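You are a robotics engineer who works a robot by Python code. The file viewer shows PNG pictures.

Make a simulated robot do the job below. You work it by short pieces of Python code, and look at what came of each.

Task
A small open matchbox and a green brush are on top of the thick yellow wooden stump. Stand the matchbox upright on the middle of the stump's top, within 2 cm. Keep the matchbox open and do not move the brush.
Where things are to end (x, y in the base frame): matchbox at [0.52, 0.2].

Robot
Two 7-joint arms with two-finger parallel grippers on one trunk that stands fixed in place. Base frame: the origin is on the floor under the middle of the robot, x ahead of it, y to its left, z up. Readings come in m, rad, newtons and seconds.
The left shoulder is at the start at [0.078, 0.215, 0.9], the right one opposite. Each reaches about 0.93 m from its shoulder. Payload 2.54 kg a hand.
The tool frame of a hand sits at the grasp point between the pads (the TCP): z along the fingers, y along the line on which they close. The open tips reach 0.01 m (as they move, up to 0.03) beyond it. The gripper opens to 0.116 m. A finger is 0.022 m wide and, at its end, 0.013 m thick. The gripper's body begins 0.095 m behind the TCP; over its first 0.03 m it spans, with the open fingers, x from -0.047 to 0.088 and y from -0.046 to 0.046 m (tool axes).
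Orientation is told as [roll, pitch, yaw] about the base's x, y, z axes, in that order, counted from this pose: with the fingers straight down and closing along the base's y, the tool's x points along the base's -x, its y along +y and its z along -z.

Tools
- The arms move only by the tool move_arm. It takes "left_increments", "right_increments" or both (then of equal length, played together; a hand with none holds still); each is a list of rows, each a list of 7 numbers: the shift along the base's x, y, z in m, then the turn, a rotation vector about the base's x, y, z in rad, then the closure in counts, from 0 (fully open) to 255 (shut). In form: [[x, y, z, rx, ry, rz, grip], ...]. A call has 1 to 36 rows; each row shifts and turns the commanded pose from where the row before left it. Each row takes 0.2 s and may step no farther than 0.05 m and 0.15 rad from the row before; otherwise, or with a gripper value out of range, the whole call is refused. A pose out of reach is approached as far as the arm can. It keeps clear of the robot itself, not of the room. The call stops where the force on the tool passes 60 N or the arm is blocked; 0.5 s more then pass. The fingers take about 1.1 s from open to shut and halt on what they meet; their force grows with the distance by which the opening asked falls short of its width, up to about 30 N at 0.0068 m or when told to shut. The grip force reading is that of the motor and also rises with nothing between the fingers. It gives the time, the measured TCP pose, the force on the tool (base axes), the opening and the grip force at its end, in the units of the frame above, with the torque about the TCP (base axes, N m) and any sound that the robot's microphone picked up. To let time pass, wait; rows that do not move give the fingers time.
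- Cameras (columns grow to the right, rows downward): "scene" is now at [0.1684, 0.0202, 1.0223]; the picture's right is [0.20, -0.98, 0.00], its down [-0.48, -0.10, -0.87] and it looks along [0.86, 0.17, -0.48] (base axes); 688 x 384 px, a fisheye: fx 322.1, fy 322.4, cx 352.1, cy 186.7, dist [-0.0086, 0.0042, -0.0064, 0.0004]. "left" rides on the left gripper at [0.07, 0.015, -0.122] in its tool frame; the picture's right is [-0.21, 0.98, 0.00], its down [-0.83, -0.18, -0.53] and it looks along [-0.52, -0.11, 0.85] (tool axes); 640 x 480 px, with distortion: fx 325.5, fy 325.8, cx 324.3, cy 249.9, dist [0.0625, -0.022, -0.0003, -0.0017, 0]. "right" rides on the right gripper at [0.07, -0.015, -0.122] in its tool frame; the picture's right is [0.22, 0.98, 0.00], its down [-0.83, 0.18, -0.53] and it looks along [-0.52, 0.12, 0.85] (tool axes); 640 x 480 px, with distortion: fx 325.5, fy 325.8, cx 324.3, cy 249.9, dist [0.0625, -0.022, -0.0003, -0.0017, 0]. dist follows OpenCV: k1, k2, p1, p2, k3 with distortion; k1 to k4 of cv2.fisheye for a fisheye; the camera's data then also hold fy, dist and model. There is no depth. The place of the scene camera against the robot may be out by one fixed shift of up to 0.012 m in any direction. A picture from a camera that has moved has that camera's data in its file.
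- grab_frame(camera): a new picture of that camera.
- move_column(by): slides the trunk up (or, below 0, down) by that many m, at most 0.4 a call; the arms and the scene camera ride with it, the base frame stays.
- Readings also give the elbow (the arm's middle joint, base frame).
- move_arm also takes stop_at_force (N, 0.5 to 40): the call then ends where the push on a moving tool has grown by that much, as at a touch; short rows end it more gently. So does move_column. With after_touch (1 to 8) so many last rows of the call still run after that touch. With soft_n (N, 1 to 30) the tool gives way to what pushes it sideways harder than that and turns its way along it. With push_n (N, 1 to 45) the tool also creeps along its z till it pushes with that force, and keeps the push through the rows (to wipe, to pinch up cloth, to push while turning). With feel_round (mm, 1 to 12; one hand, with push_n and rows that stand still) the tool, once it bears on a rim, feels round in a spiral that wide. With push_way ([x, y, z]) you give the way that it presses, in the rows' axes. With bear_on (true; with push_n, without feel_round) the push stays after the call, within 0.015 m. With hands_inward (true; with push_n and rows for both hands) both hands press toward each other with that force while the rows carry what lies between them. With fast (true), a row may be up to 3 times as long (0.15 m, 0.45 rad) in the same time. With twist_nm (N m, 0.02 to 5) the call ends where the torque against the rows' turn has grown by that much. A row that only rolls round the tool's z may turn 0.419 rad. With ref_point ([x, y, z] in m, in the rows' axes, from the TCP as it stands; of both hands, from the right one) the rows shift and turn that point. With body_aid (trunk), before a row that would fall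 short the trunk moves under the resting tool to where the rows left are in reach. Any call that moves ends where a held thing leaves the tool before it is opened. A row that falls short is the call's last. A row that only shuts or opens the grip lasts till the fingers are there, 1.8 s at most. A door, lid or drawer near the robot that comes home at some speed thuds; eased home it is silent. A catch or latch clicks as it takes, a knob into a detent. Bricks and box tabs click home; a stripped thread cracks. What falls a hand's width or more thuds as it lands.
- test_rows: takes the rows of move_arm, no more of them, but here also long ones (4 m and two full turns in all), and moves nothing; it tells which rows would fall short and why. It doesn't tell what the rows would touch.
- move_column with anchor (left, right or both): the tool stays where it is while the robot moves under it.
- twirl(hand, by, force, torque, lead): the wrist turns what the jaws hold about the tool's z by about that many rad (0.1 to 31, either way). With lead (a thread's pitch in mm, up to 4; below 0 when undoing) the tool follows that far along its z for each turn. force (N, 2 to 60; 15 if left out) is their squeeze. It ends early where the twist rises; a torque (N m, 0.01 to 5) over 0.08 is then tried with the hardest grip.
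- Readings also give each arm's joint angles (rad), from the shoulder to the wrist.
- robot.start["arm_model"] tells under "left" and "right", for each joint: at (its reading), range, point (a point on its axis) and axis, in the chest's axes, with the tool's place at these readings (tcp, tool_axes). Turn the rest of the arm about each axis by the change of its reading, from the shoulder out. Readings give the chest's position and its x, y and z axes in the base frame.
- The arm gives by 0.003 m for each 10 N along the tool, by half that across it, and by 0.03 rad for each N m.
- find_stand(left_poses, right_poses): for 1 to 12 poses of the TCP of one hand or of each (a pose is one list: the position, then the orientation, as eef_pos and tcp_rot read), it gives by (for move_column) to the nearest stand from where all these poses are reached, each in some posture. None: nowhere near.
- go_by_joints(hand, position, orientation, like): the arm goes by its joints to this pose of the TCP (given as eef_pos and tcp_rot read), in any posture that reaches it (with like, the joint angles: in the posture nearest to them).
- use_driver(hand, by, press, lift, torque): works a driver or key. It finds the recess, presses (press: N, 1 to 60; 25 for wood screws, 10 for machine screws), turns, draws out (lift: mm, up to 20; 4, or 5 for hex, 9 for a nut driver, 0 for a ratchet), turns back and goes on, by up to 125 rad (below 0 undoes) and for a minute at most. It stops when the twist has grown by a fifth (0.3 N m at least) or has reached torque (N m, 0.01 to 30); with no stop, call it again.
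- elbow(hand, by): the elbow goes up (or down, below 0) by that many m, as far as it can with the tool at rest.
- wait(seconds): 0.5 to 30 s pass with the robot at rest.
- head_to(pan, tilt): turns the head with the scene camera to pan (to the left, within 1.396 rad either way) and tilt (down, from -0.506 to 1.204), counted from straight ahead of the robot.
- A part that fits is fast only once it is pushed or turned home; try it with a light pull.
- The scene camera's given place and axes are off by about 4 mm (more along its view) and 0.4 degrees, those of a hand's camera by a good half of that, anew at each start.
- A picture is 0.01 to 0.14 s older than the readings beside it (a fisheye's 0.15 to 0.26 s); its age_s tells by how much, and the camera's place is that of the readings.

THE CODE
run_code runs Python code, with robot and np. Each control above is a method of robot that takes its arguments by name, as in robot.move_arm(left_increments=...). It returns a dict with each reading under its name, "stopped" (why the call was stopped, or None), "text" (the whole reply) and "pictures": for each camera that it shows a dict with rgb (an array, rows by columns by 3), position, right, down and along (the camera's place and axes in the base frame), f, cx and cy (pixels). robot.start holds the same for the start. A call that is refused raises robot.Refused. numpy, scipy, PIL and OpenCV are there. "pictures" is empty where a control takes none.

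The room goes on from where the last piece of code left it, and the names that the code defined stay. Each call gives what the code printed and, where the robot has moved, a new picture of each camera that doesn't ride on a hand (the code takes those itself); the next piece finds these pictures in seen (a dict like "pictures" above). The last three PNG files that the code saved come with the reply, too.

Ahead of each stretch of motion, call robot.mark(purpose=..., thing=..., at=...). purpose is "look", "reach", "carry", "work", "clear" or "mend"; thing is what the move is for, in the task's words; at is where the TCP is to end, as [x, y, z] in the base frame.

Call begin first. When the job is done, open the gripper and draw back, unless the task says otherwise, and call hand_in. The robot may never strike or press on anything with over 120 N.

Request:
begin()

```text
The code runs in /workdir/runs/start0.
time: 0.0
left_eef_pos: [0.3942, 0.3937, 0.8858]
left_tcp_rot: [0.001, 0.0, 0.001]
left_ft_force: [0.2, 0.3, -0.3]
left_ft_torque: [0.0, -0.02, 0.01]
left_grip_width: 0.1158
left_gripper_force: 0.0
left_joint angles: [0.066, 2.032, 0.291, 1.932, 2.133, -1.712, 0.456]
left_elbow: [0.0841, 0.5258, 1.0634]
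right_eef_pos: [0.4028, -0.0587, 0.8619]
right_tcp_rot: [0.0, -0.001, -0.001]
right_ft_force: [0.6, -0.2, -0.1]
right_ft_torque: [0.03, 0.02, 0.0]
right_grip_width: 0.1161
right_gripper_force: 0.1
right_joint angles: [1.833, 0.548, -1.255, 1.986, -1.166, 1.878, -1.602]
right_elbow: [0.3741, -0.3828, 0.9872]
trunk travel left (down, up): [-0.137, 0.152]
chest position: [0.048, 0.0002, 0.9008]
chest axes: [[1.0, 0.0002, 0.0], [-0.0002, 1.0, 0.0], [0.0, 0.0, 1.0]]
head pan, tilt: [0.197, 0.506]
at 0 s; pictures: scene
```

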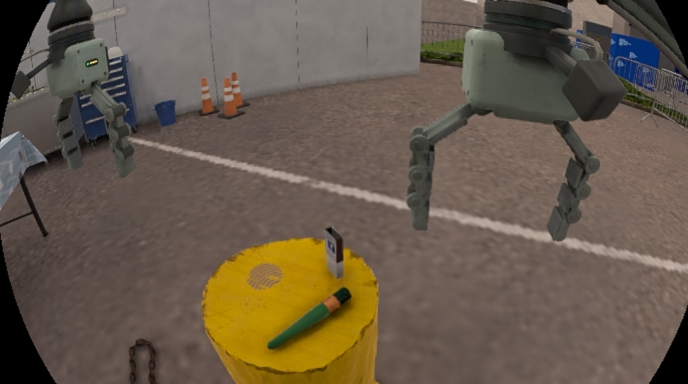

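```python
from PIL import Image
import cv2
print(robot.start.keys())
P=robot.start['pictures']['scene']
print({k:v for k,v in P.items() if k!='rgb'})
im=Image.fromarray(P['rgb'])
im.crop((190,200,400,384)).resize((1260,1104),Image.BICUBIC).save('s.png')
L=robot.grab_frame(camera='left'); R=robot.grab_frame(camera='right')
print(L['text']); 
for n,r in (('left',L),('right',R)):
    p=r['pictures'][n]; print({k:v for k,v in p.items() if k!='rgb'}); Image.fromarray(p['rgb']).save(n+'.png')
print(robot.start['arm_model'])
```

```text
dict_keys(['stopped', 'text', 'time', 'left_eef_pos', 'left_tcp_rot', 'left_ft_force', 'left_ft_torque', 'left_grip_width', 'left_gripper_force', 'left_joint angles', 'left_elbow', 'right_eef_pos', 'right_tcp_rot', 'right_ft_force', 'right_ft_torque', 'right_grip_width', 'right_gripper_force', 'right_joint angles', 'right_elbow', 'trunk travel left (down, up)', 'chest position', 'chest axes', 'head pan, tilt', 'pictures', 'arm_model'])
{'position': array([0.1684, 0.0202, 1.0223]), 'right': array([ 0.1968, -0.9804,  0.    ]), 'down': array([-0.4753, -0.0954, -0.8746]), 'along': array([ 0.8575,  0.1721, -0.4848]), 'f': 322.1, 'cx': 352.1, 'cy': 186.7, 'fy': 322.4, 'dist': array([-0.0086,  0.0042, -0.0064,  0.0004]), 'model': 'fisheye', 'age_s': 0.227}
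taken
{'position': array([0.3249, 0.4093, 1.0068]), 'right': array([ 2.134e-01,  9.770e-01, -2.000e-04]), 'down': array([ 0.8254, -0.1801,  0.535 ]), 'along': array([ 0.5227, -0.1143, -0.8448]), 'f': 325.5, 'cx': 324.3, 'cy': 249.9, 'fy': 325.8, 'dist': array([ 0.0625, -0.022 , -0.0003, -0.0017,  0.    ]), 'model': 'radial', 'age_s': 0.022}
{'position': array([ 0.3325, -0.0752,  0.9832]), 'right': array([-2.134e-01,  9.770e-01,  8.000e-04]), 'down': array([0.8265, 0.1801, 0.5333]), 'along': array([ 0.5209,  0.1144, -0.8459]), 'f': 325.5, 'cx': 324.3, 'cy': 249.9, 'fy': 325.8, 'dist': array([ 0.0625, -0.022 , -0.0003, -0.0017,  0.    ]), 'model': 'radial', 'age_s': 0.019}
{'left': {'at': [0.06562, 2.03174, 0.29077, 1.9319, 2.13349, -1.71287, 0.45588], 'range': [[-1.15192, 2.96706], [-0.40143, 2.56563], [-2.56563, 2.56563], [0.03491, 2.51327], [-2.86234, 2.86234], [-2.00713, 2.00713], [-3.00197, 3.00197]], 'point': [[0.03, 0.1506, 0.0], [0.03, 0.215, 0.0], [0.0269, 0.309, 0.0466], [0.0386, 0.5259, 0.1617], [0.1414, 0.4944, 0.1877], [0.3469, 0.3936, 0.2204], [0.3469, 0.3936, 0.1654]], 'axis': [[0.0, -1.0, 0.0], [0.9978, 0.0, 0.0656], [0.0292, -0.8957, -0.4438], [0.3424, 0.4261, -0.8374], [-0.8888, 0.4358, -0.1417], [-0.4403, -0.8979, 0.0002], [0.0, 0.0002, 1.0]], 'slides': [False, False, False, False, False, False, False], 'tcp': [0.3469, 0.3936, -0.0146], 'tool_axes': [[-1.0, 0.0, 0.0], [0.0, 1.0, -0.0002], [0.0, -0.0002, -1.0]]}, 'right': {'at': [1.83312, 0.54786, -1.25507, 1.98671, -1.16605, 1.87763, -1.60186], 'range': [[-1.15192, 2.96706], [-0.40143, 2.56563], [-2.56563, 2.56563], [0.03491, 2.51327], [-2.86234, 2.86234], [-2.00713, 2.00713], [-3.00197, 3.00197]], 'point': [[0.03, -0.1506, 0.0], [0.03, -0.215, 0.0], [0.1166, -0.2697, 0.0232], [0.3265, -0.381, 0.0861], [0.3481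, -0.2804, 0.1265], [0.3552, -0.0601, 0.1964], [0.3552, -0.0601, 0.1414]], 'axis': [[0.0, -1.0, 0.0], [0.2594, 0.0, -0.9658], [0.8245, -0.5208, 0.2214], [-0.4027, -0.2651, 0.8761], [0.0306, 0.9527, 0.3024], [-0.9995, 0.0322, -0.0002], [0.0002, 0.0004, -1.0]], 'slides': [False, False, False, False, False, False, False], 'tcp': [0.3553, -0.06, -0.0386], 'tool_axes': [[-1.0, 0.0011, -0.0002], [0.0011, 1.0, 0.0004], [0.0002, 0.0004, -1.0]]}}
at 0 s; pictures: s.png, left.png, right.png
```

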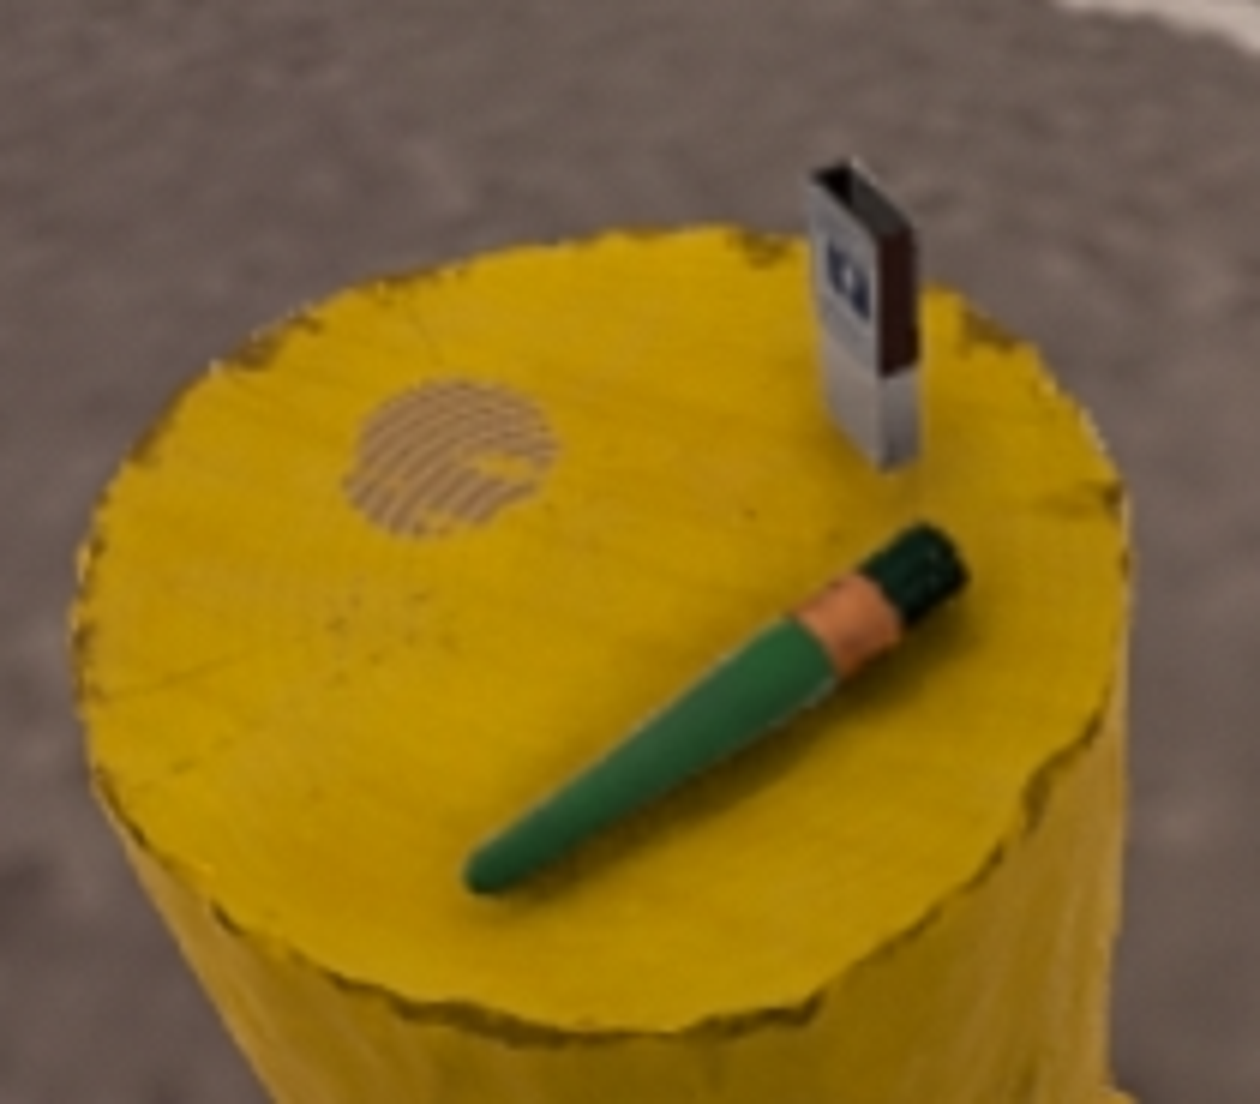

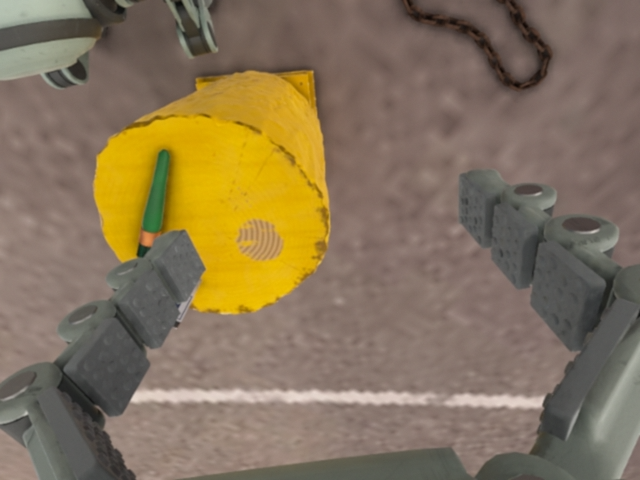

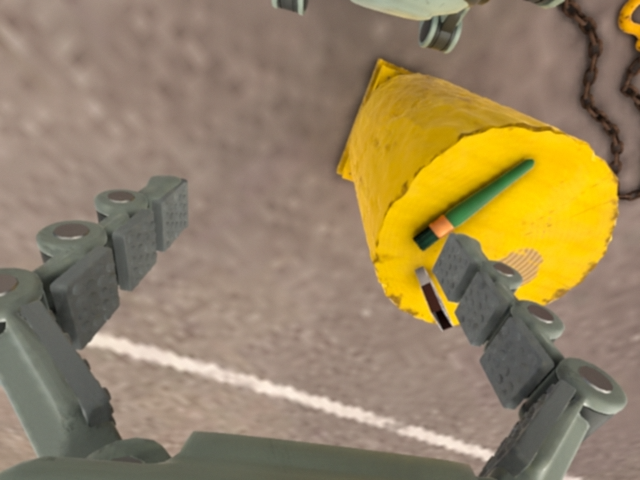

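```python
PL=L['pictures']['left']; PR=R['pictures']['right']; PS=P
def Kof(p): return np.array([[p['f'],0,p['cx']],[0,p.get('fy',p['f']),p['cy']],[0,0,1.]])
def Rof(p): return np.array([p['right'],p['down'],p['along']])
def ray(p,u,v):
    pt=np.array([[[u,v]]],float)
    if p['model']=='fisheye': n=cv2.fisheye.undistortPoints(pt,Kof(p),np.array(p['dist'],float))[0,0]
    else: n=cv2.undistortPoints(pt,Kof(p),np.array(p['dist'],float))[0,0]
    d=Rof(p).T@np.array([n[0],n[1],1]); return np.array(p['position']),d/np.linalg.norm(d)
def proj(p,X):
    X=np.atleast_2d(np.array(X,float)); c=(X-p['position'])@Rof(p).T
    if p['model']=='fisheye': return cv2.fisheye.projectPoints(c[None],np.zeros(3),np.zeros(3),Kof(p),np.array(p['dist'],float))[0][0]
    return cv2.projectPoints(c,np.zeros(3),np.zeros(3),Kof(p),np.array(p['dist'],float))[0][:,0]
def onz(p,u,v,z):
    o,d=ray(p,u,v); return o+d*(z-o[2])/d[2]
def tri(*obs):
    A=np.zeros((3,3));b=np.zeros(3);rs=[ray(*o) for o in obs]
    for o,d in rs:
        M=np.eye(3)-np.outer(d,d);A+=M;b+=M@o
    X=np.linalg.solve(A,b)
    return X.round(4),[round(float(np.linalg.norm(np.cross(X-o,d))),4) for o,d in rs]
def crop(p,box,s,name):
    im=Image.fromarray(p['rgb']).crop(box); im.resize((im.width*s,im.height*s),Image.BICUBIC).save(name)
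print('brush tip',tri((PS,268.5,346.5),(PL,164.5,150),(PR,533,161)))
print('knot',tri((PS,265,276),(PL,260,240)))
print('ferrule',tri((PS,331.5,303.5),(PL,148,238),(PR,441,227)))
crop(PR,(390,240,490,350),10,'r.png'); crop(PL,(150,260,230,340),10,'l.png'); crop(PS,(305,215,365,290),14,'s.png')
```

```text
brush tip (array([0.3977, 0.1934, 0.5987]), [0.0045, 0.003, 0.0032])
knot (array([0.5456, 0.2641, 0.5963]), [0.0032, 0.0032])
ferrule (array([0.5002, 0.1195, 0.6083]), [0.0041, 0.0003, 0.0041])
at 0 s; pictures: r.png, l.png, s.png
```

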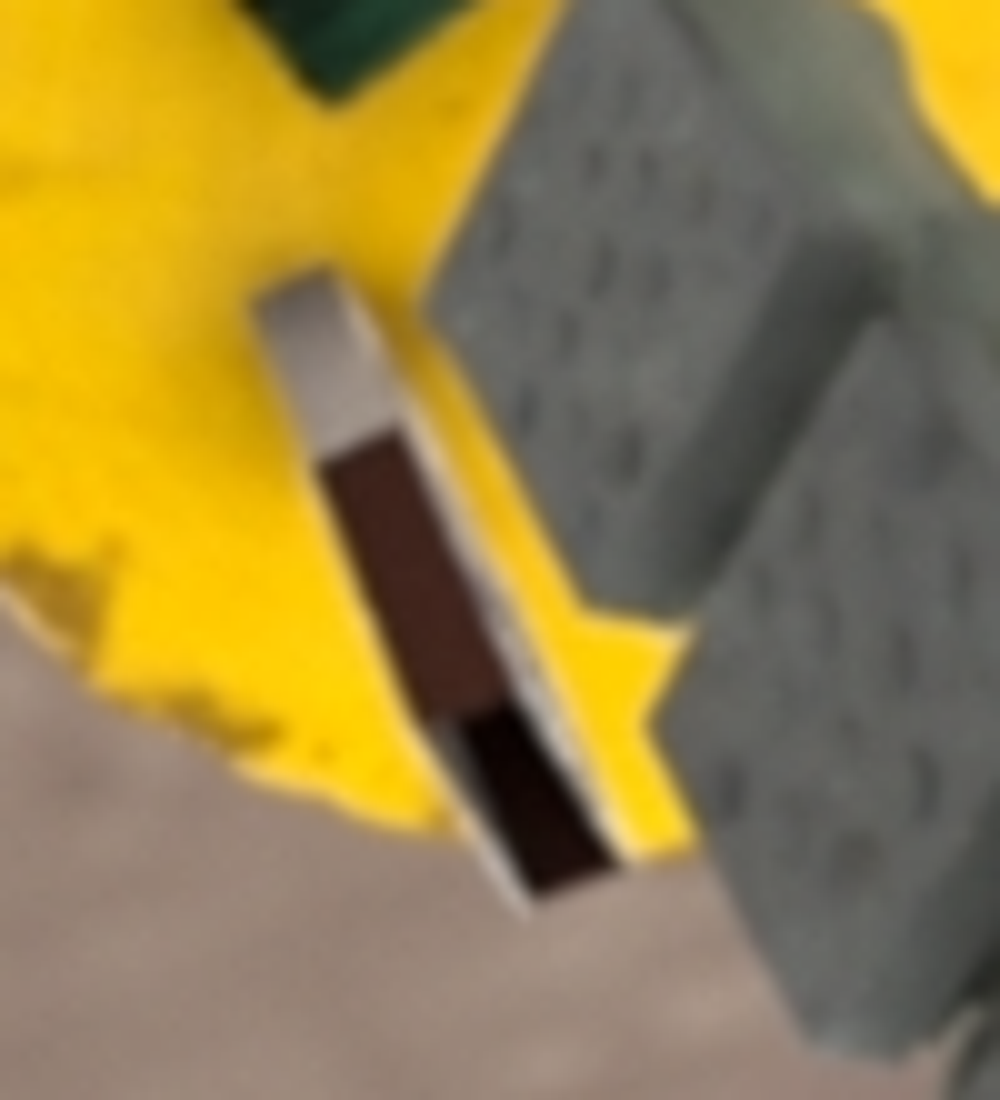

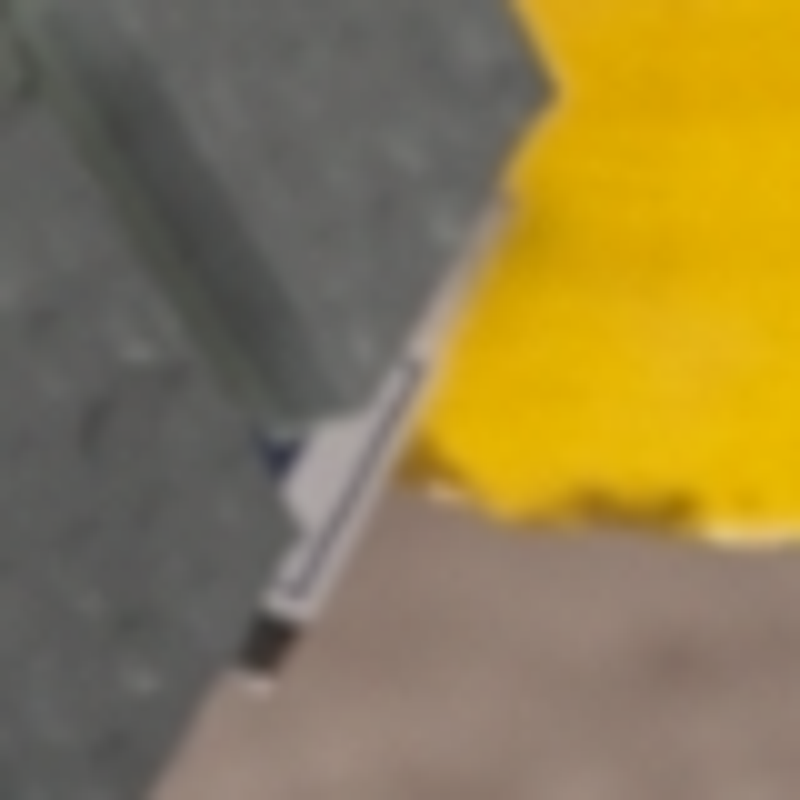

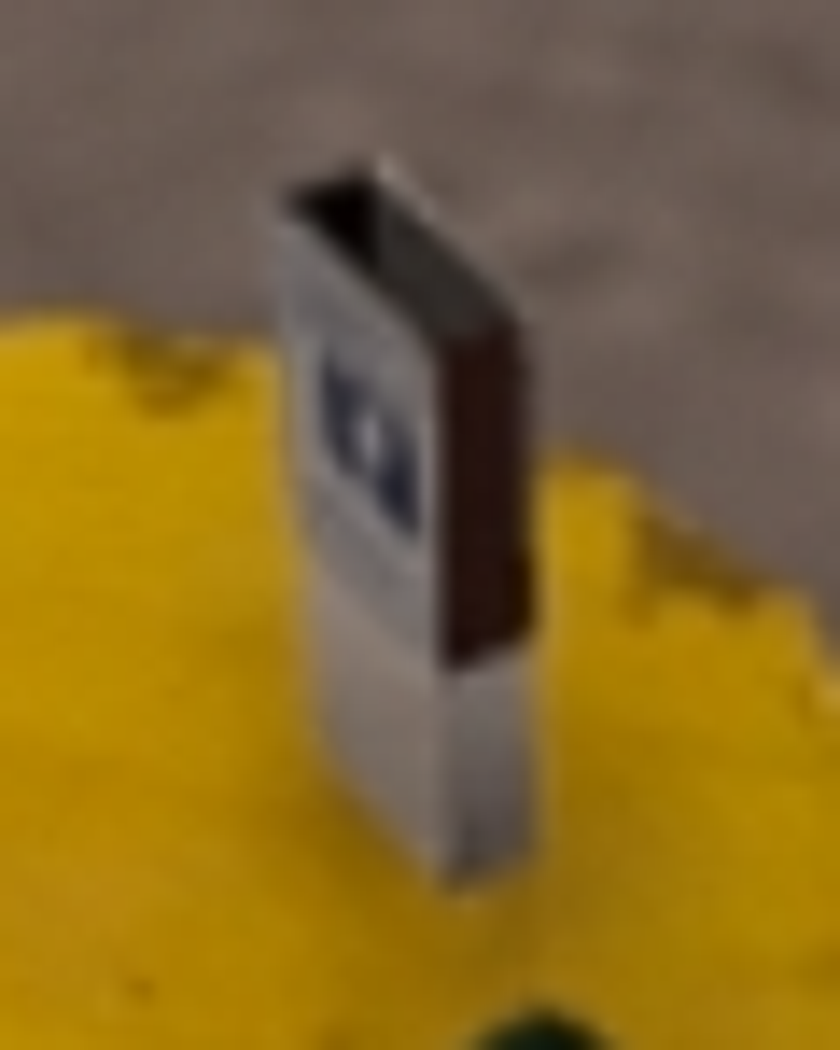

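```python
from scipy.optimize import least_squares
from scipy.spatial.transform import Rotation as Rot
def px(o,s,c): return (o[0]+(c[0]+.5)/s-.5,o[1]+(c[1]+.5)/s-.5)
S=lambda *c:px((305,215),14,c); Rr=lambda *c:px((390,240),10,c); Ll=lambda *c:px((150,260),10,c)
# key: (a: near -1/far +1, b: left +1/right -1, level)
obs=[('S',(-1,1,2),S(440,345)),('S',(-1,-1,2),S(522,312)),('S',(1,1,2),S(272,200)),('S',(1,-1,2),S(380,160)),('S',(-1,1,1),S(443,673)),('S',(-1,-1,1),S(535,640)),('S',(-1,1,0),S(447,893)),('S',(-1,-1,0),S(540,862)),('S',(1,1,0),S(315,750)),
('R',(-1,1,2),Rr(510,700)),('R',(-1,-1,2),Rr(418,725)),('R',(1,1,2),Rr(628,865)),('R',(1,-1,2),Rr(525,912)),('R',(-1,1,1),Rr(402,428)),('R',(-1,-1,1),Rr(315,462)),('R',(-1,1,0),Rr(335,265)),('R',(-1,-1,0),Rr(250,300)),
('L',(1,1,2),Ll(310,622)),('L',(1,-1,2),Ll(272,688))]
def corner(q,k):
    x,y,z,yaw,w,t,h1,h2=q[:8]
    u=np.array([np.cos(yaw),np.sin(yaw),0]);v=np.array([-np.sin(yaw),np.cos(yaw),0])
    return np.array([x,y,z+[0,h1,h2][k[2]]])+u*w/2*k[0]+v*t/2*k[1]
extra=[[('S',(268.5,346.5)),('L',(164.5,150)),('R',(533,161))],[('S',(265,276)),('L',(260,240))]]
def res(q):
    cams={'S':dict(PS,position=PS['position']+q[8:11]),'L':PL,'R':PR}
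    r=[proj(cams[c],corner(q,k))[0]-uv for c,k,uv in obs]
    for i,e in enumerate(extra):
        r+=[proj(cams[c],q[11+3*i:14+3*i])[0]-uv for c,uv in e]
    return np.concatenate(r+[q[8:11]/0.01])
f=least_squares(res,[.58,.13,.59,.4,.04,.013,.03,.08,0,0,0,.4,.19,.6,.54,.26,.59]); q=f.x
print(q.round(4), np.abs(f.fun).max(), f.fun.std())
# stump rim
for nm,p,pts in (('S',PS,[(202,305),(215,273),(245,251),(305,238),(362,258),(378,290),(363,332),(325,366),(290,372),(250,364),(215,340)]),('L',PL,[(95,190),(110,142),(180,115),(260,132),(315,188),(329,235),(290,293),(235,314),(110,245)]),('R',PR,[(376,260),(395,205),(440,152),(510,125),(580,140),(617,190),(603,255),(560,297),(420,320)])):
    X=np.array([onz(p,u,v,q[2])[:2] for u,v in pts])
    c=least_squares(lambda c:np.linalg.norm(X-c[:2],axis=1)-c[2],[.5,.2,.15]).x; print(nm,c.round(4))
```

```text
[ 0.5893  0.1331  0.5883  0.7718  0.0358  0.0131  0.0393  0.0922 -0.0034
 -0.005  -0.0084  0.3967  0.1914  0.5943  0.5489  0.2613  0.5842] 1.3031858646205592 0.5148579021407912
S [0.528  0.2088 0.1623]
L [0.5186 0.2055 0.1601]
R [0.5205 0.2046 0.1592]
at 0 s; pictures: none, as the robot has not moved
```

```python
def rows_to(p0,p1,n,rv=(0,0,0),g0=0,g1=0,via=None):
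    p0=np.array(p0,float);p1=np.array(p1,float)
    t=np.linspace(0,1,n+1); s=t*t*(3-2*t)
    ctrl=[p0]+[np.array(v,float) for v in (via or [])]+[p1]
    def bez(u):
        c=ctrl
        while len(c)>1: c=[a*(1-u)+b*u for a,b in zip(c,c[1:])]
        return c[0]
    pts=np.array([bez(u) for u in s])
    return [[*map(float,pts[i+1]-pts[i]),*map(float,np.array(rv)*(s[i+1]-s[i])),int(round(g0+(g1-g0)*t[i+1]))] for i in range(n)]
p0=np.array(robot.start['left_eef_pos']); pre=np.array([q[0],q[1],0.735])
rows=rows_to(p0,pre,13,(0,0,q[3]),0,140,via=[[0.56,0.17,0.85]])
print(max(np.linalg.norm(r[:3]) for r in rows))
print(robot.test_rows(left_increments=rows+[[0,0,-0.085,0,0,0,140],[0,0,0.02,0,0,0,140],[-0.069,0.067,0,0,0,0,140],[0,0,-0.02,0,0,0,140],[0,0,0.12,0,0,0,140]])['text'])
```

```text
0.0462419380845535
left hand would fall short: row 12, 13, 14, 15 (row 12: joint 1, 2 at its end (1 is at the shoulder); short by 0.01 m and 0.035 rad; another posture of the arm reaches the last pose; with body_aid the robot looks for a place from which the rows are in reach)
at 0 s; pictures: scene
```

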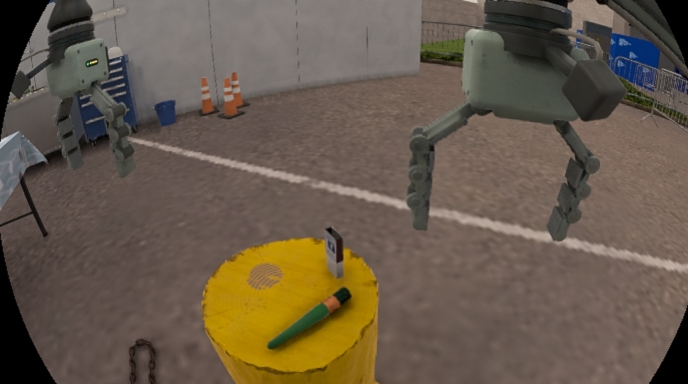

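```python
p0=np.array(robot.start['right_eef_pos'])
rows=rows_to(p0,pre,11,(0,0,q[3]),0,140,via=[[0.56,0.10,0.84]])
print(max(np.linalg.norm(r[:3]) for r in rows))
print(robot.test_rows(right_increments=rows+[[0,0,-0.09,0,0,0,140],[0,0,0.02,0,0,0,140],[-0.069,0.067,0,0,0,0,140],[0,0,-0.025,0,0,0,140],[0,0,0.10,0,0,0,140],[-0.04,-0.1,0.06,0,0,0,0]])['text'])
```

```text
0.043698199670881316
every row is in reach
at 0 s; pictures: scene
```

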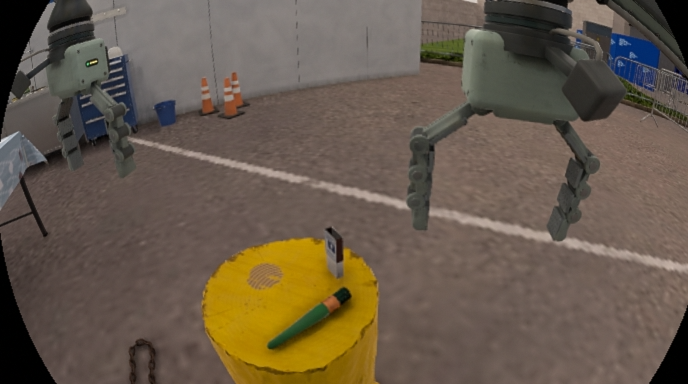

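```python
robot.mark(purpose='reach',thing='matchbox',at=[float(q[0]),float(q[1]),0.648])
r=robot.move_arm(right_increments=rows); print(r['text'])
cmd=pre.copy()
def grab(n):
    p=robot.grab_frame(camera=n)['pictures'][n]; Image.fromarray(p['rgb']).save(n+'.png'); return p
PR2=grab('right'); PL2=grab('left')
keys=[(a,b,c) for c in (2,1,0) for a in (-1,1) for b in (1,-1)]
for k in keys: print(k,proj(PR2,corner(q,k))[0].round(1))
```

```text
time: 2.7
left_eef_pos: [0.3942, 0.3937, 0.8859]
left_tcp_rot: [0.001, 0.0, 0.001]
left_ft_force: [0.2, 0.2, -0.9]
left_ft_torque: [-0.02, 0.01, -0.01]
left_grip_width: 0.1158
left_gripper_force: 0.0
left_joint angles: [0.066, 2.032, 0.29, 1.932, 2.133, -1.712, 0.456]
left_elbow: [0.0841, 0.5258, 1.0634]
right_eef_pos: [0.5896, 0.133, 0.7372]
right_tcp_rot: [0.001, 0.002, 0.77]
right_ft_force: [-0.6, 0.1, 0.4]
right_ft_torque: [0.04, 0.0, 0.01]
right_grip_width: 0.0518
right_gripper_force: 0.1
right_joint angles: [1.691, -0.091, -1.543, 1.016, -1.475, 1.648, -2.801]
right_elbow: [0.4255, -0.162, 0.9406]
right joints allow a turn about the tool's z of: [5.76, -0.175]
trunk travel left (down, up): [-0.137, 0.152]
chest position: [0.048, 0.0002, 0.9011]
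chest axes: [[1.0, 0.0, 0.0], [0.0, 1.0, 0.0001], [0.0, -0.0001, 1.0]]
head pan, tilt: [0.197, 0.506]
(-1, 1, 2) [343.4 165.6]
(-1, -1, 2) [320.1 160.5]
(1, 1, 2) [329.  222.3]
(1, -1, 2) [307.9 218.1]
(-1, 1, 1) [339.4 141.2]
(-1, -1, 1) [320.7 136.9]
(1, 1, 1) [327.9 189.6]
(1, -1, 1) [310.7 186. ]
(-1, 1, 0) [337.3 128.4]
(-1, -1, 0) [321.  124.6]
(1, 1, 0) [327.4 172.1]
(1, -1, 0) [312.1 168.8]
at 3 s; pictures: scene, right.png, left.png
```

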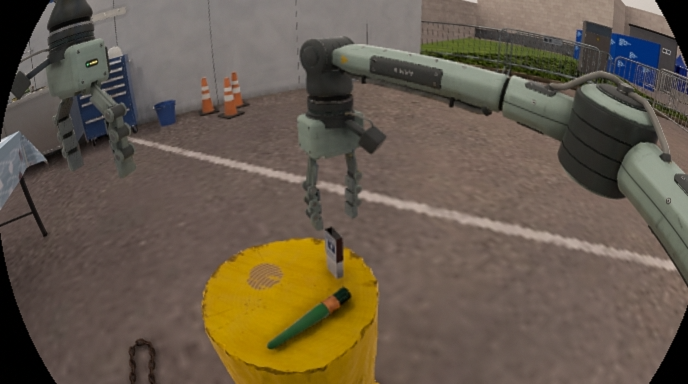

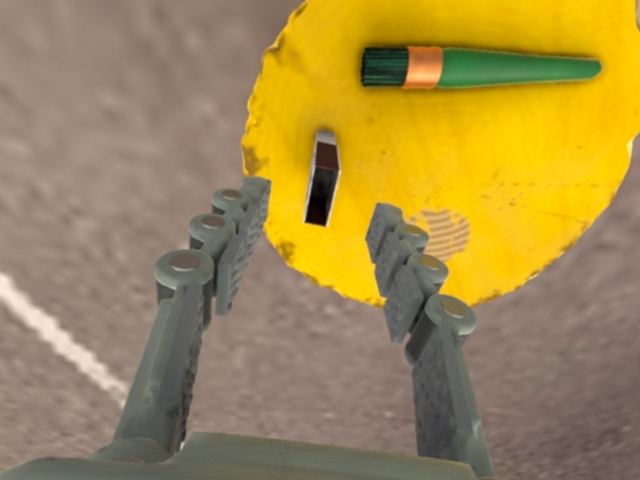

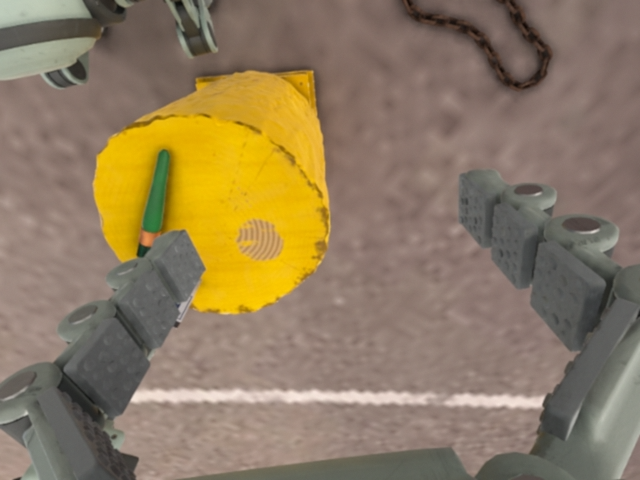

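```python
crop(PR2,(280,115,370,235),9,'r.png'); crop(PR2,(200,150,460,350),5,'r2.png'); PS2=seen['scene']; crop(PS2,(285,160,385,290),8,'s.png')
print({k:v for k,v in PR2.items() if k!='rgb'})
```

```text
{'position': array([0.55  , 0.072 , 0.8577]), 'right': array([-0.8351,  0.5501,  0.0028]), 'down': array([0.4669, 0.7063, 0.5321]), 'along': array([ 0.2908,  0.4456, -0.8467]), 'f': 325.5, 'cx': 324.3, 'cy': 249.9, 'fy': 325.8, 'dist': array([ 0.0625, -0.022 , -0.0003, -0.0017,  0.    ]), 'model': 'radial', 'age_s': 0.043}
at 3 s; pictures: r.png, r2.png, s.png
```

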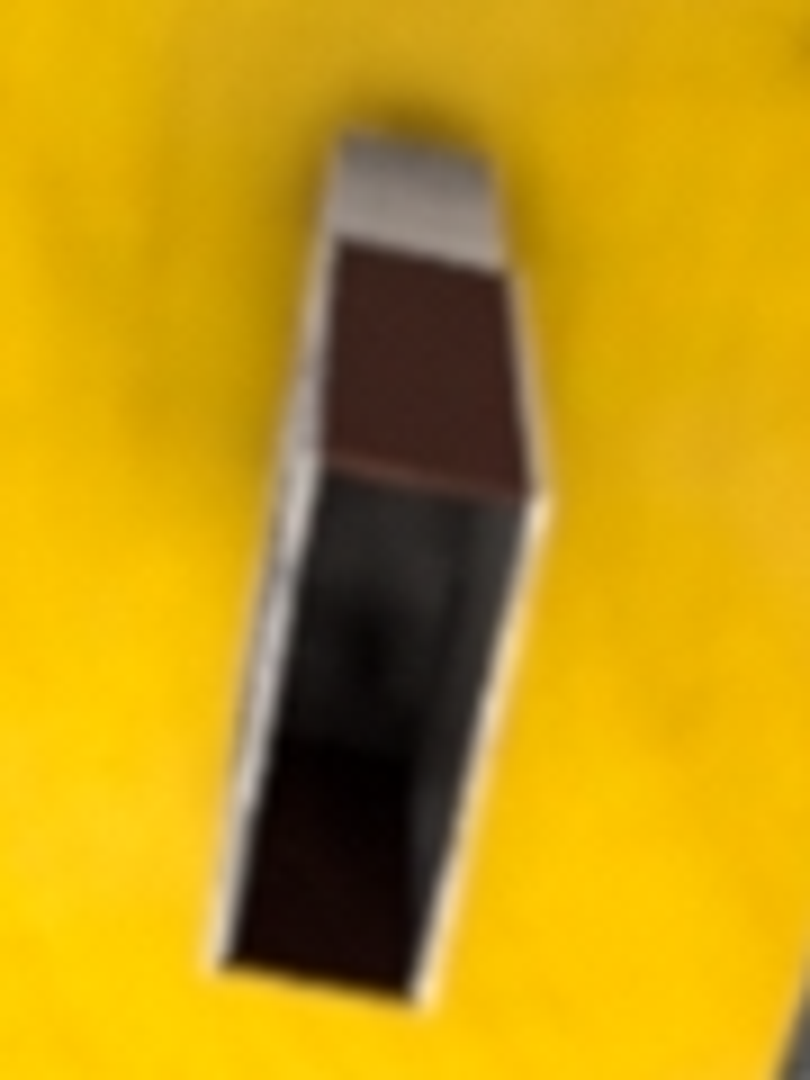

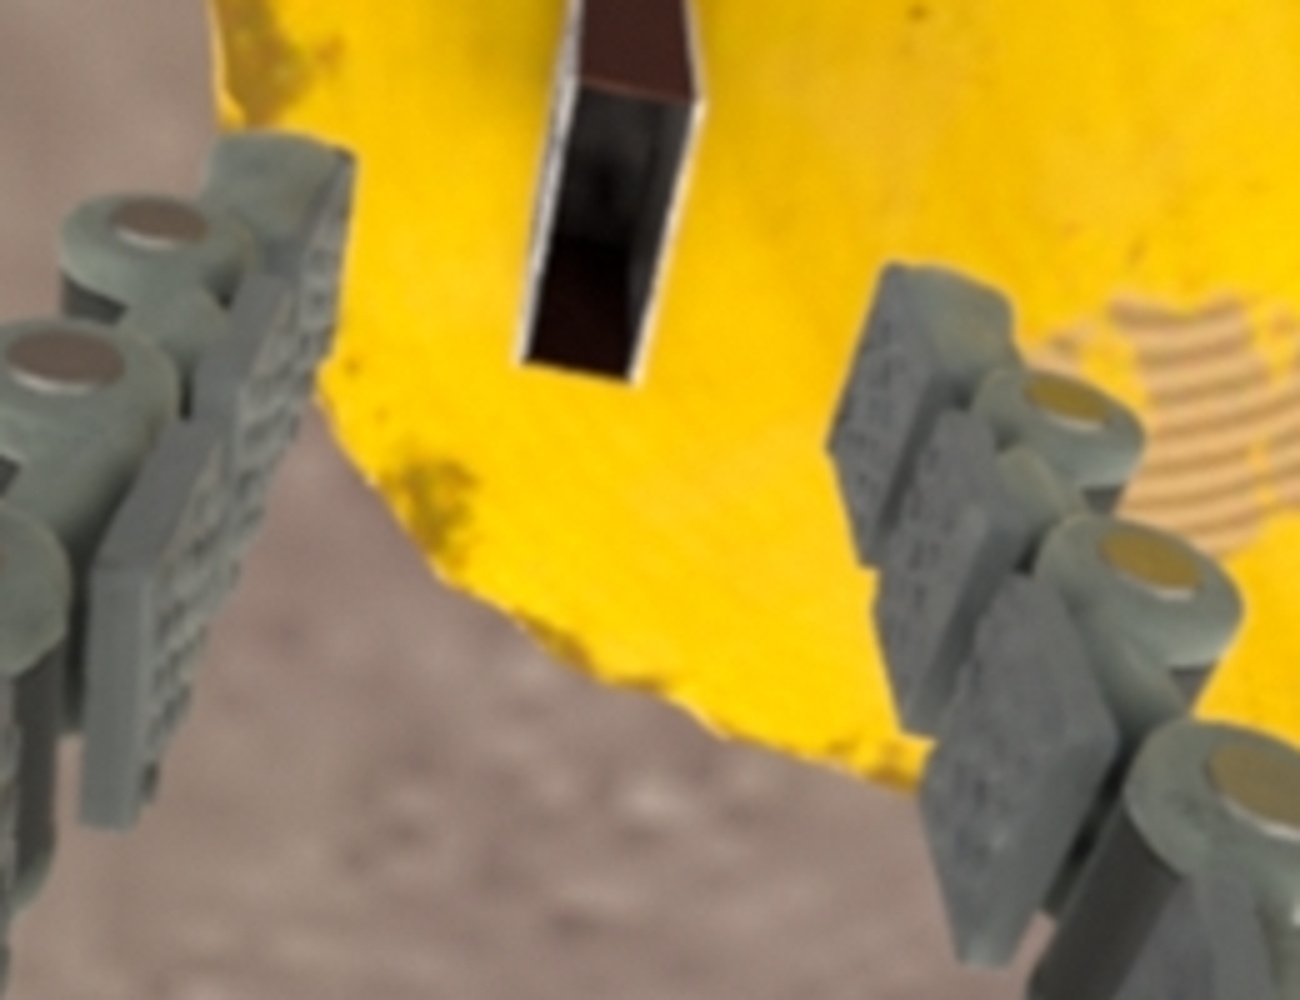

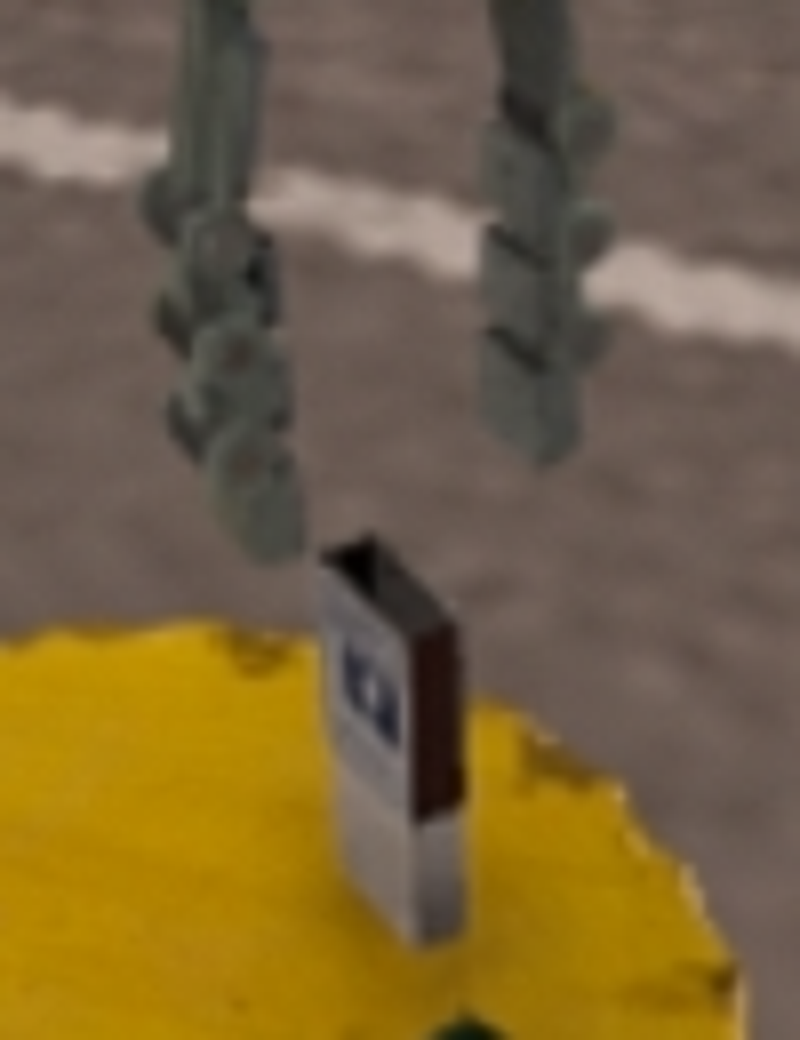

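```python
R2=lambda *c:px((280,115),9,c)
obs2=obs+[('R2',(-1,1,2),R2(552,497)),('R2',(-1,-1,2),R2(308,452)),('R2',(1,1,2),R2(435,1012)),('R2',(1,-1,2),R2(205,968)),('R2',(-1,1,1),R2(518,273)),('R2',(-1,-1,1),R2(326,235)),('R2',(-1,1,0),R2(497,155)),('R2',(-1,-1,0),R2(336,122))]
F=lambda *c:px((200,150),5,c)
tcp=np.array(r['right_eef_pos']); yaw=r['right_tcp_rot'][2]
U=np.array([np.cos(yaw),np.sin(yaw),0]);V=np.array([-np.sin(yaw),np.cos(yaw),0])
tips=[((-1,-1),F(357,155)),((1,-1),F(333,352)),((-1,1),F(885,265)),((1,1),F(826,447))]
def adj(p,d):
    Rm=Rof(p); R2_=Rot.from_rotvec(d[3:]).as_matrix()@Rm
    return dict(p,position=p['position']+Rm.T@d[:3],right=R2_[0],down=R2_[1],along=R2_[2])
def res2(z):
    cams={'S':adj(PS,z[8:14]),'L':adj(PL,z[14:20]),'R':adj(PR,z[20:26]),'R2':adj(PR2,z[20:26])}
    rr=[(proj(cams[c],corner(z,k))[0]-uv)/0.6 for c,k,uv in obs2]
    for i,e in enumerate(extra):
        rr+=[(proj(cams[c],z[26+3*i:29+3*i])[0]-uv)/1.5 for c,uv in e]
    rr+=[(proj(cams['R2'],tcp+U*a*z[32]+V*b*z[33]-[0,0,z[34]])[0]-uv)/1.0 for (a,b),uv in tips]
    return np.concatenate(rr+[z[8:11]/.008,z[11:14]/.007,z[14:17]/.002,z[17:20]/.004,z[20:23]/.002,z[23:26]/.004,[(z[33]-.0259)/.0005]])
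f=least_squares(res2,np.r_[q[:8],np.zeros(18),q[11:17],.011,.026,.02]); z=f.x
print(z[:8].round(4)); print(z[8:26].reshape(3,6).round(4)); print(z[26:].round(4), f.fun.std())
d=z[:3]-tcp; print('offset along U,V',d@U,d@V,'dyaw',z[3]-yaw)
```

```text
[0.5919 0.1366 0.5893 0.7839 0.0362 0.0147 0.0392 0.0918]
[[ 0.0005  0.0079  0.0024 -0.0011 -0.0019 -0.0005]
 [ 0.0016  0.0008  0.0013  0.0011 -0.0039  0.0011]
 [ 0.0019  0.0012 -0.0006  0.0038 -0.0007 -0.0006]]
[0.399  0.1949 0.5951 0.5512 0.2647 0.5849 0.0107 0.0263 0.0283] 0.7548056478031256
offset along U,V 0.00416880082336584 0.0009974931793792492 dyaw 0.013864992696905554
at 3 s; pictures: none, as the robot has not moved
```

```python
g=np.array([z[0],z[1],0.652])
rows=rows_to([tcp[0],tcp[1],cmd[2]],g,7,(0,0,z[3]-yaw),140,165)
r=robot.move_arm(right_increments=rows)
def show(r): print(r['stopped'],*[l for l in r['text'].splitlines() if not l.startswith(('left','chest a','head','trunk'))],sep='\n')
show(r)
PR3=grab('right'); PS3=grab('scene'); crop(PS3,(285,180,385,300),8,'scene.png')
```

```text
None
time: 4.5
right_eef_pos: [0.5921, 0.1344, 0.6514]
right_tcp_rot: [-0.001, -0.001, 0.78]
right_ft_force: [0.1, 0.7, 0.5]
right_ft_torque: [-0.01, -0.02, -0.01]
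right_grip_width: 0.0424
right_gripper_force: 0.1
right_joint angles: [1.571, -0.094, -1.618, 1.023, -1.548, 1.529, -2.803]
right_elbow: [0.427, -0.1594, 0.9012]
right joints allow a turn about the tool's z of: [5.76, -0.175]
chest position: [0.048, 0.0002, 0.9011]
at 4 s; pictures: scene, right.png, scene.png
```

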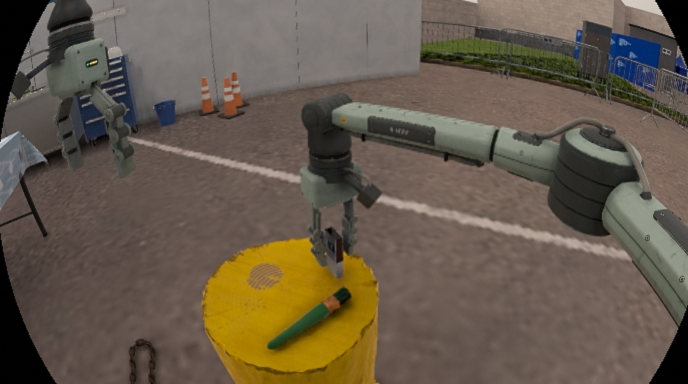

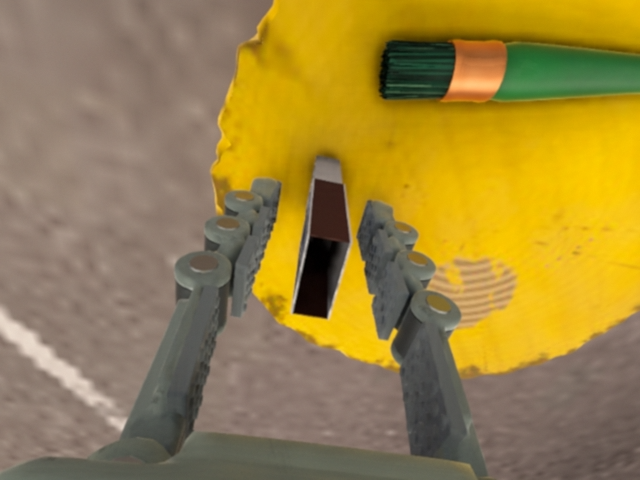

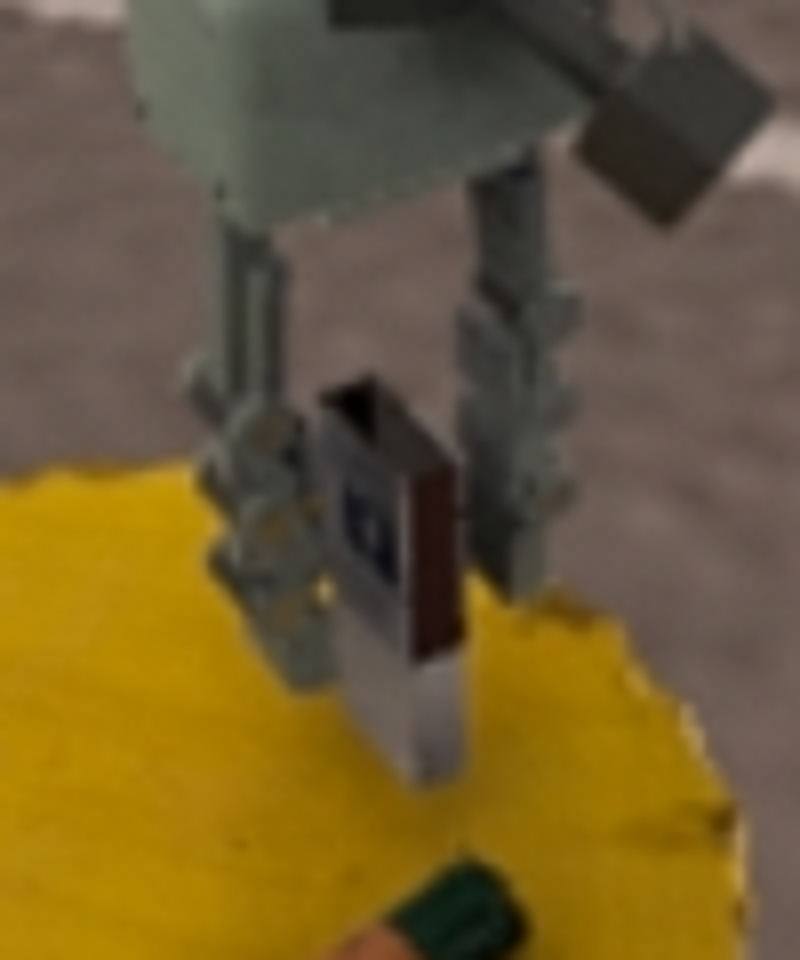

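```python
tcp=np.array(r['right_eef_pos']); yaw=r['right_tcp_rot'][2]
U=np.array([np.cos(yaw),np.sin(yaw),0]);V=np.array([-np.sin(yaw),np.cos(yaw),0])
c3=adj(PR3,z[20:26])
print(PR3['position']-tcp, PR2['position']-np.array([0.5896, 0.133, 0.7372]))
X=np.array([onz(c3,*uv,z[2]+z[7]) for uv in ((308.5,235),(351,242),(292.5,313),(328.5,319))])
print(((X-tcp)@np.array([U,V]).T).round(4), ((X.mean(0)-tcp)@np.array([U,V]).T).round(4))
from PIL import ImageDraw
im=Image.fromarray(PR3['rgb']).crop((240,140,420,340)).resize((1080,1200),Image.BICUBIC); D=ImageDraw.Draw(im)
for Xp in [corner(z,k) for k in keys]+[tcp+U*a*z[32]+V*b*.0212-[0,0,z[34]] for a in(-1,1) for b in (-1,1)]:
    u,v=(proj(c3,Xp)[0]-[240,140]+.5)*6; D.ellipse((u-4,v-4,u+4,v+4),fill='red')
im.save('r.png')
```

```text
[-0.0399 -0.0602  0.1206] [-0.0396 -0.061   0.1205]
[[-0.0176 -0.0065]
 [-0.018   0.0077]
 [ 0.0173 -0.006 ]
 [ 0.0174  0.0081]] [-0.0002  0.0008]
at 4 s; pictures: r.png
```

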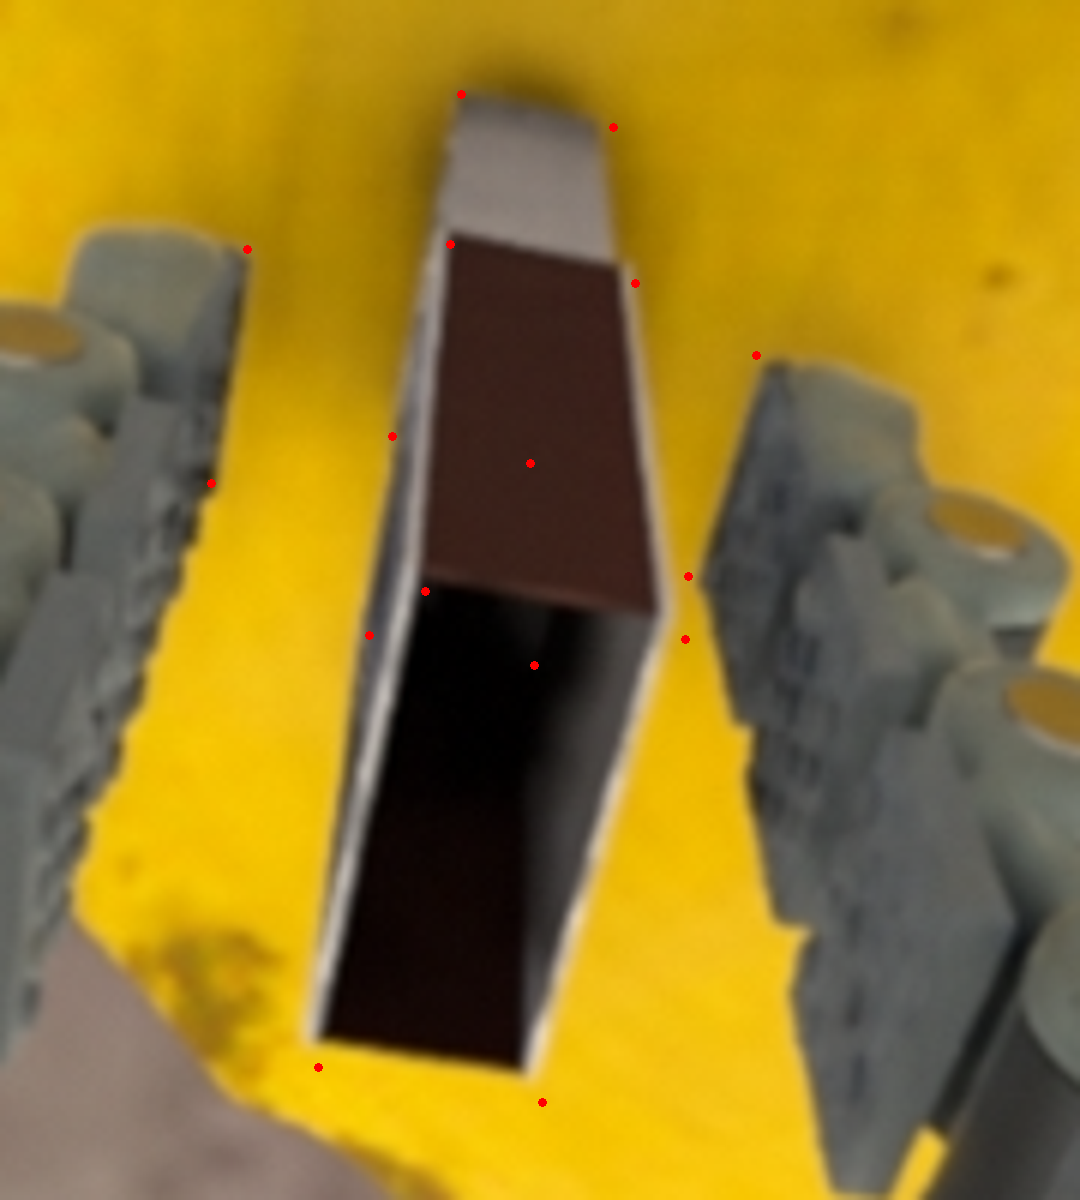

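```python
r=robot.move_arm(right_increments=[[0,0,0,0,0,0,231]]); show(r)
PR4=grab('right'); PS4=grab('scene'); crop(PS4,(285,180,385,300),8,'scene.png')
```

```text
None
time: 5.8
right_eef_pos: [0.592, 0.1344, 0.6513]
right_tcp_rot: [-0.001, -0.002, 0.789]
right_ft_force: [1.0, -0.1, -0.1]
right_mean force: [-0.2, 0.02, 0.0]
right_ft_torque: [0.0, -0.04, 0.02]
right_grip_width: 0.0153
right_gripper_force: 15.5
right_joint angles: [1.571, -0.094, -1.618, 1.023, -1.548, 1.529, -2.812]
right_elbow: [0.427, -0.1594, 0.9012]
right joints allow a turn about the tool's z of: [5.76, -0.175]
chest position: [0.048, 0.0002, 0.9011]
at 6 s; pictures: scene, right.png, scene.png
```

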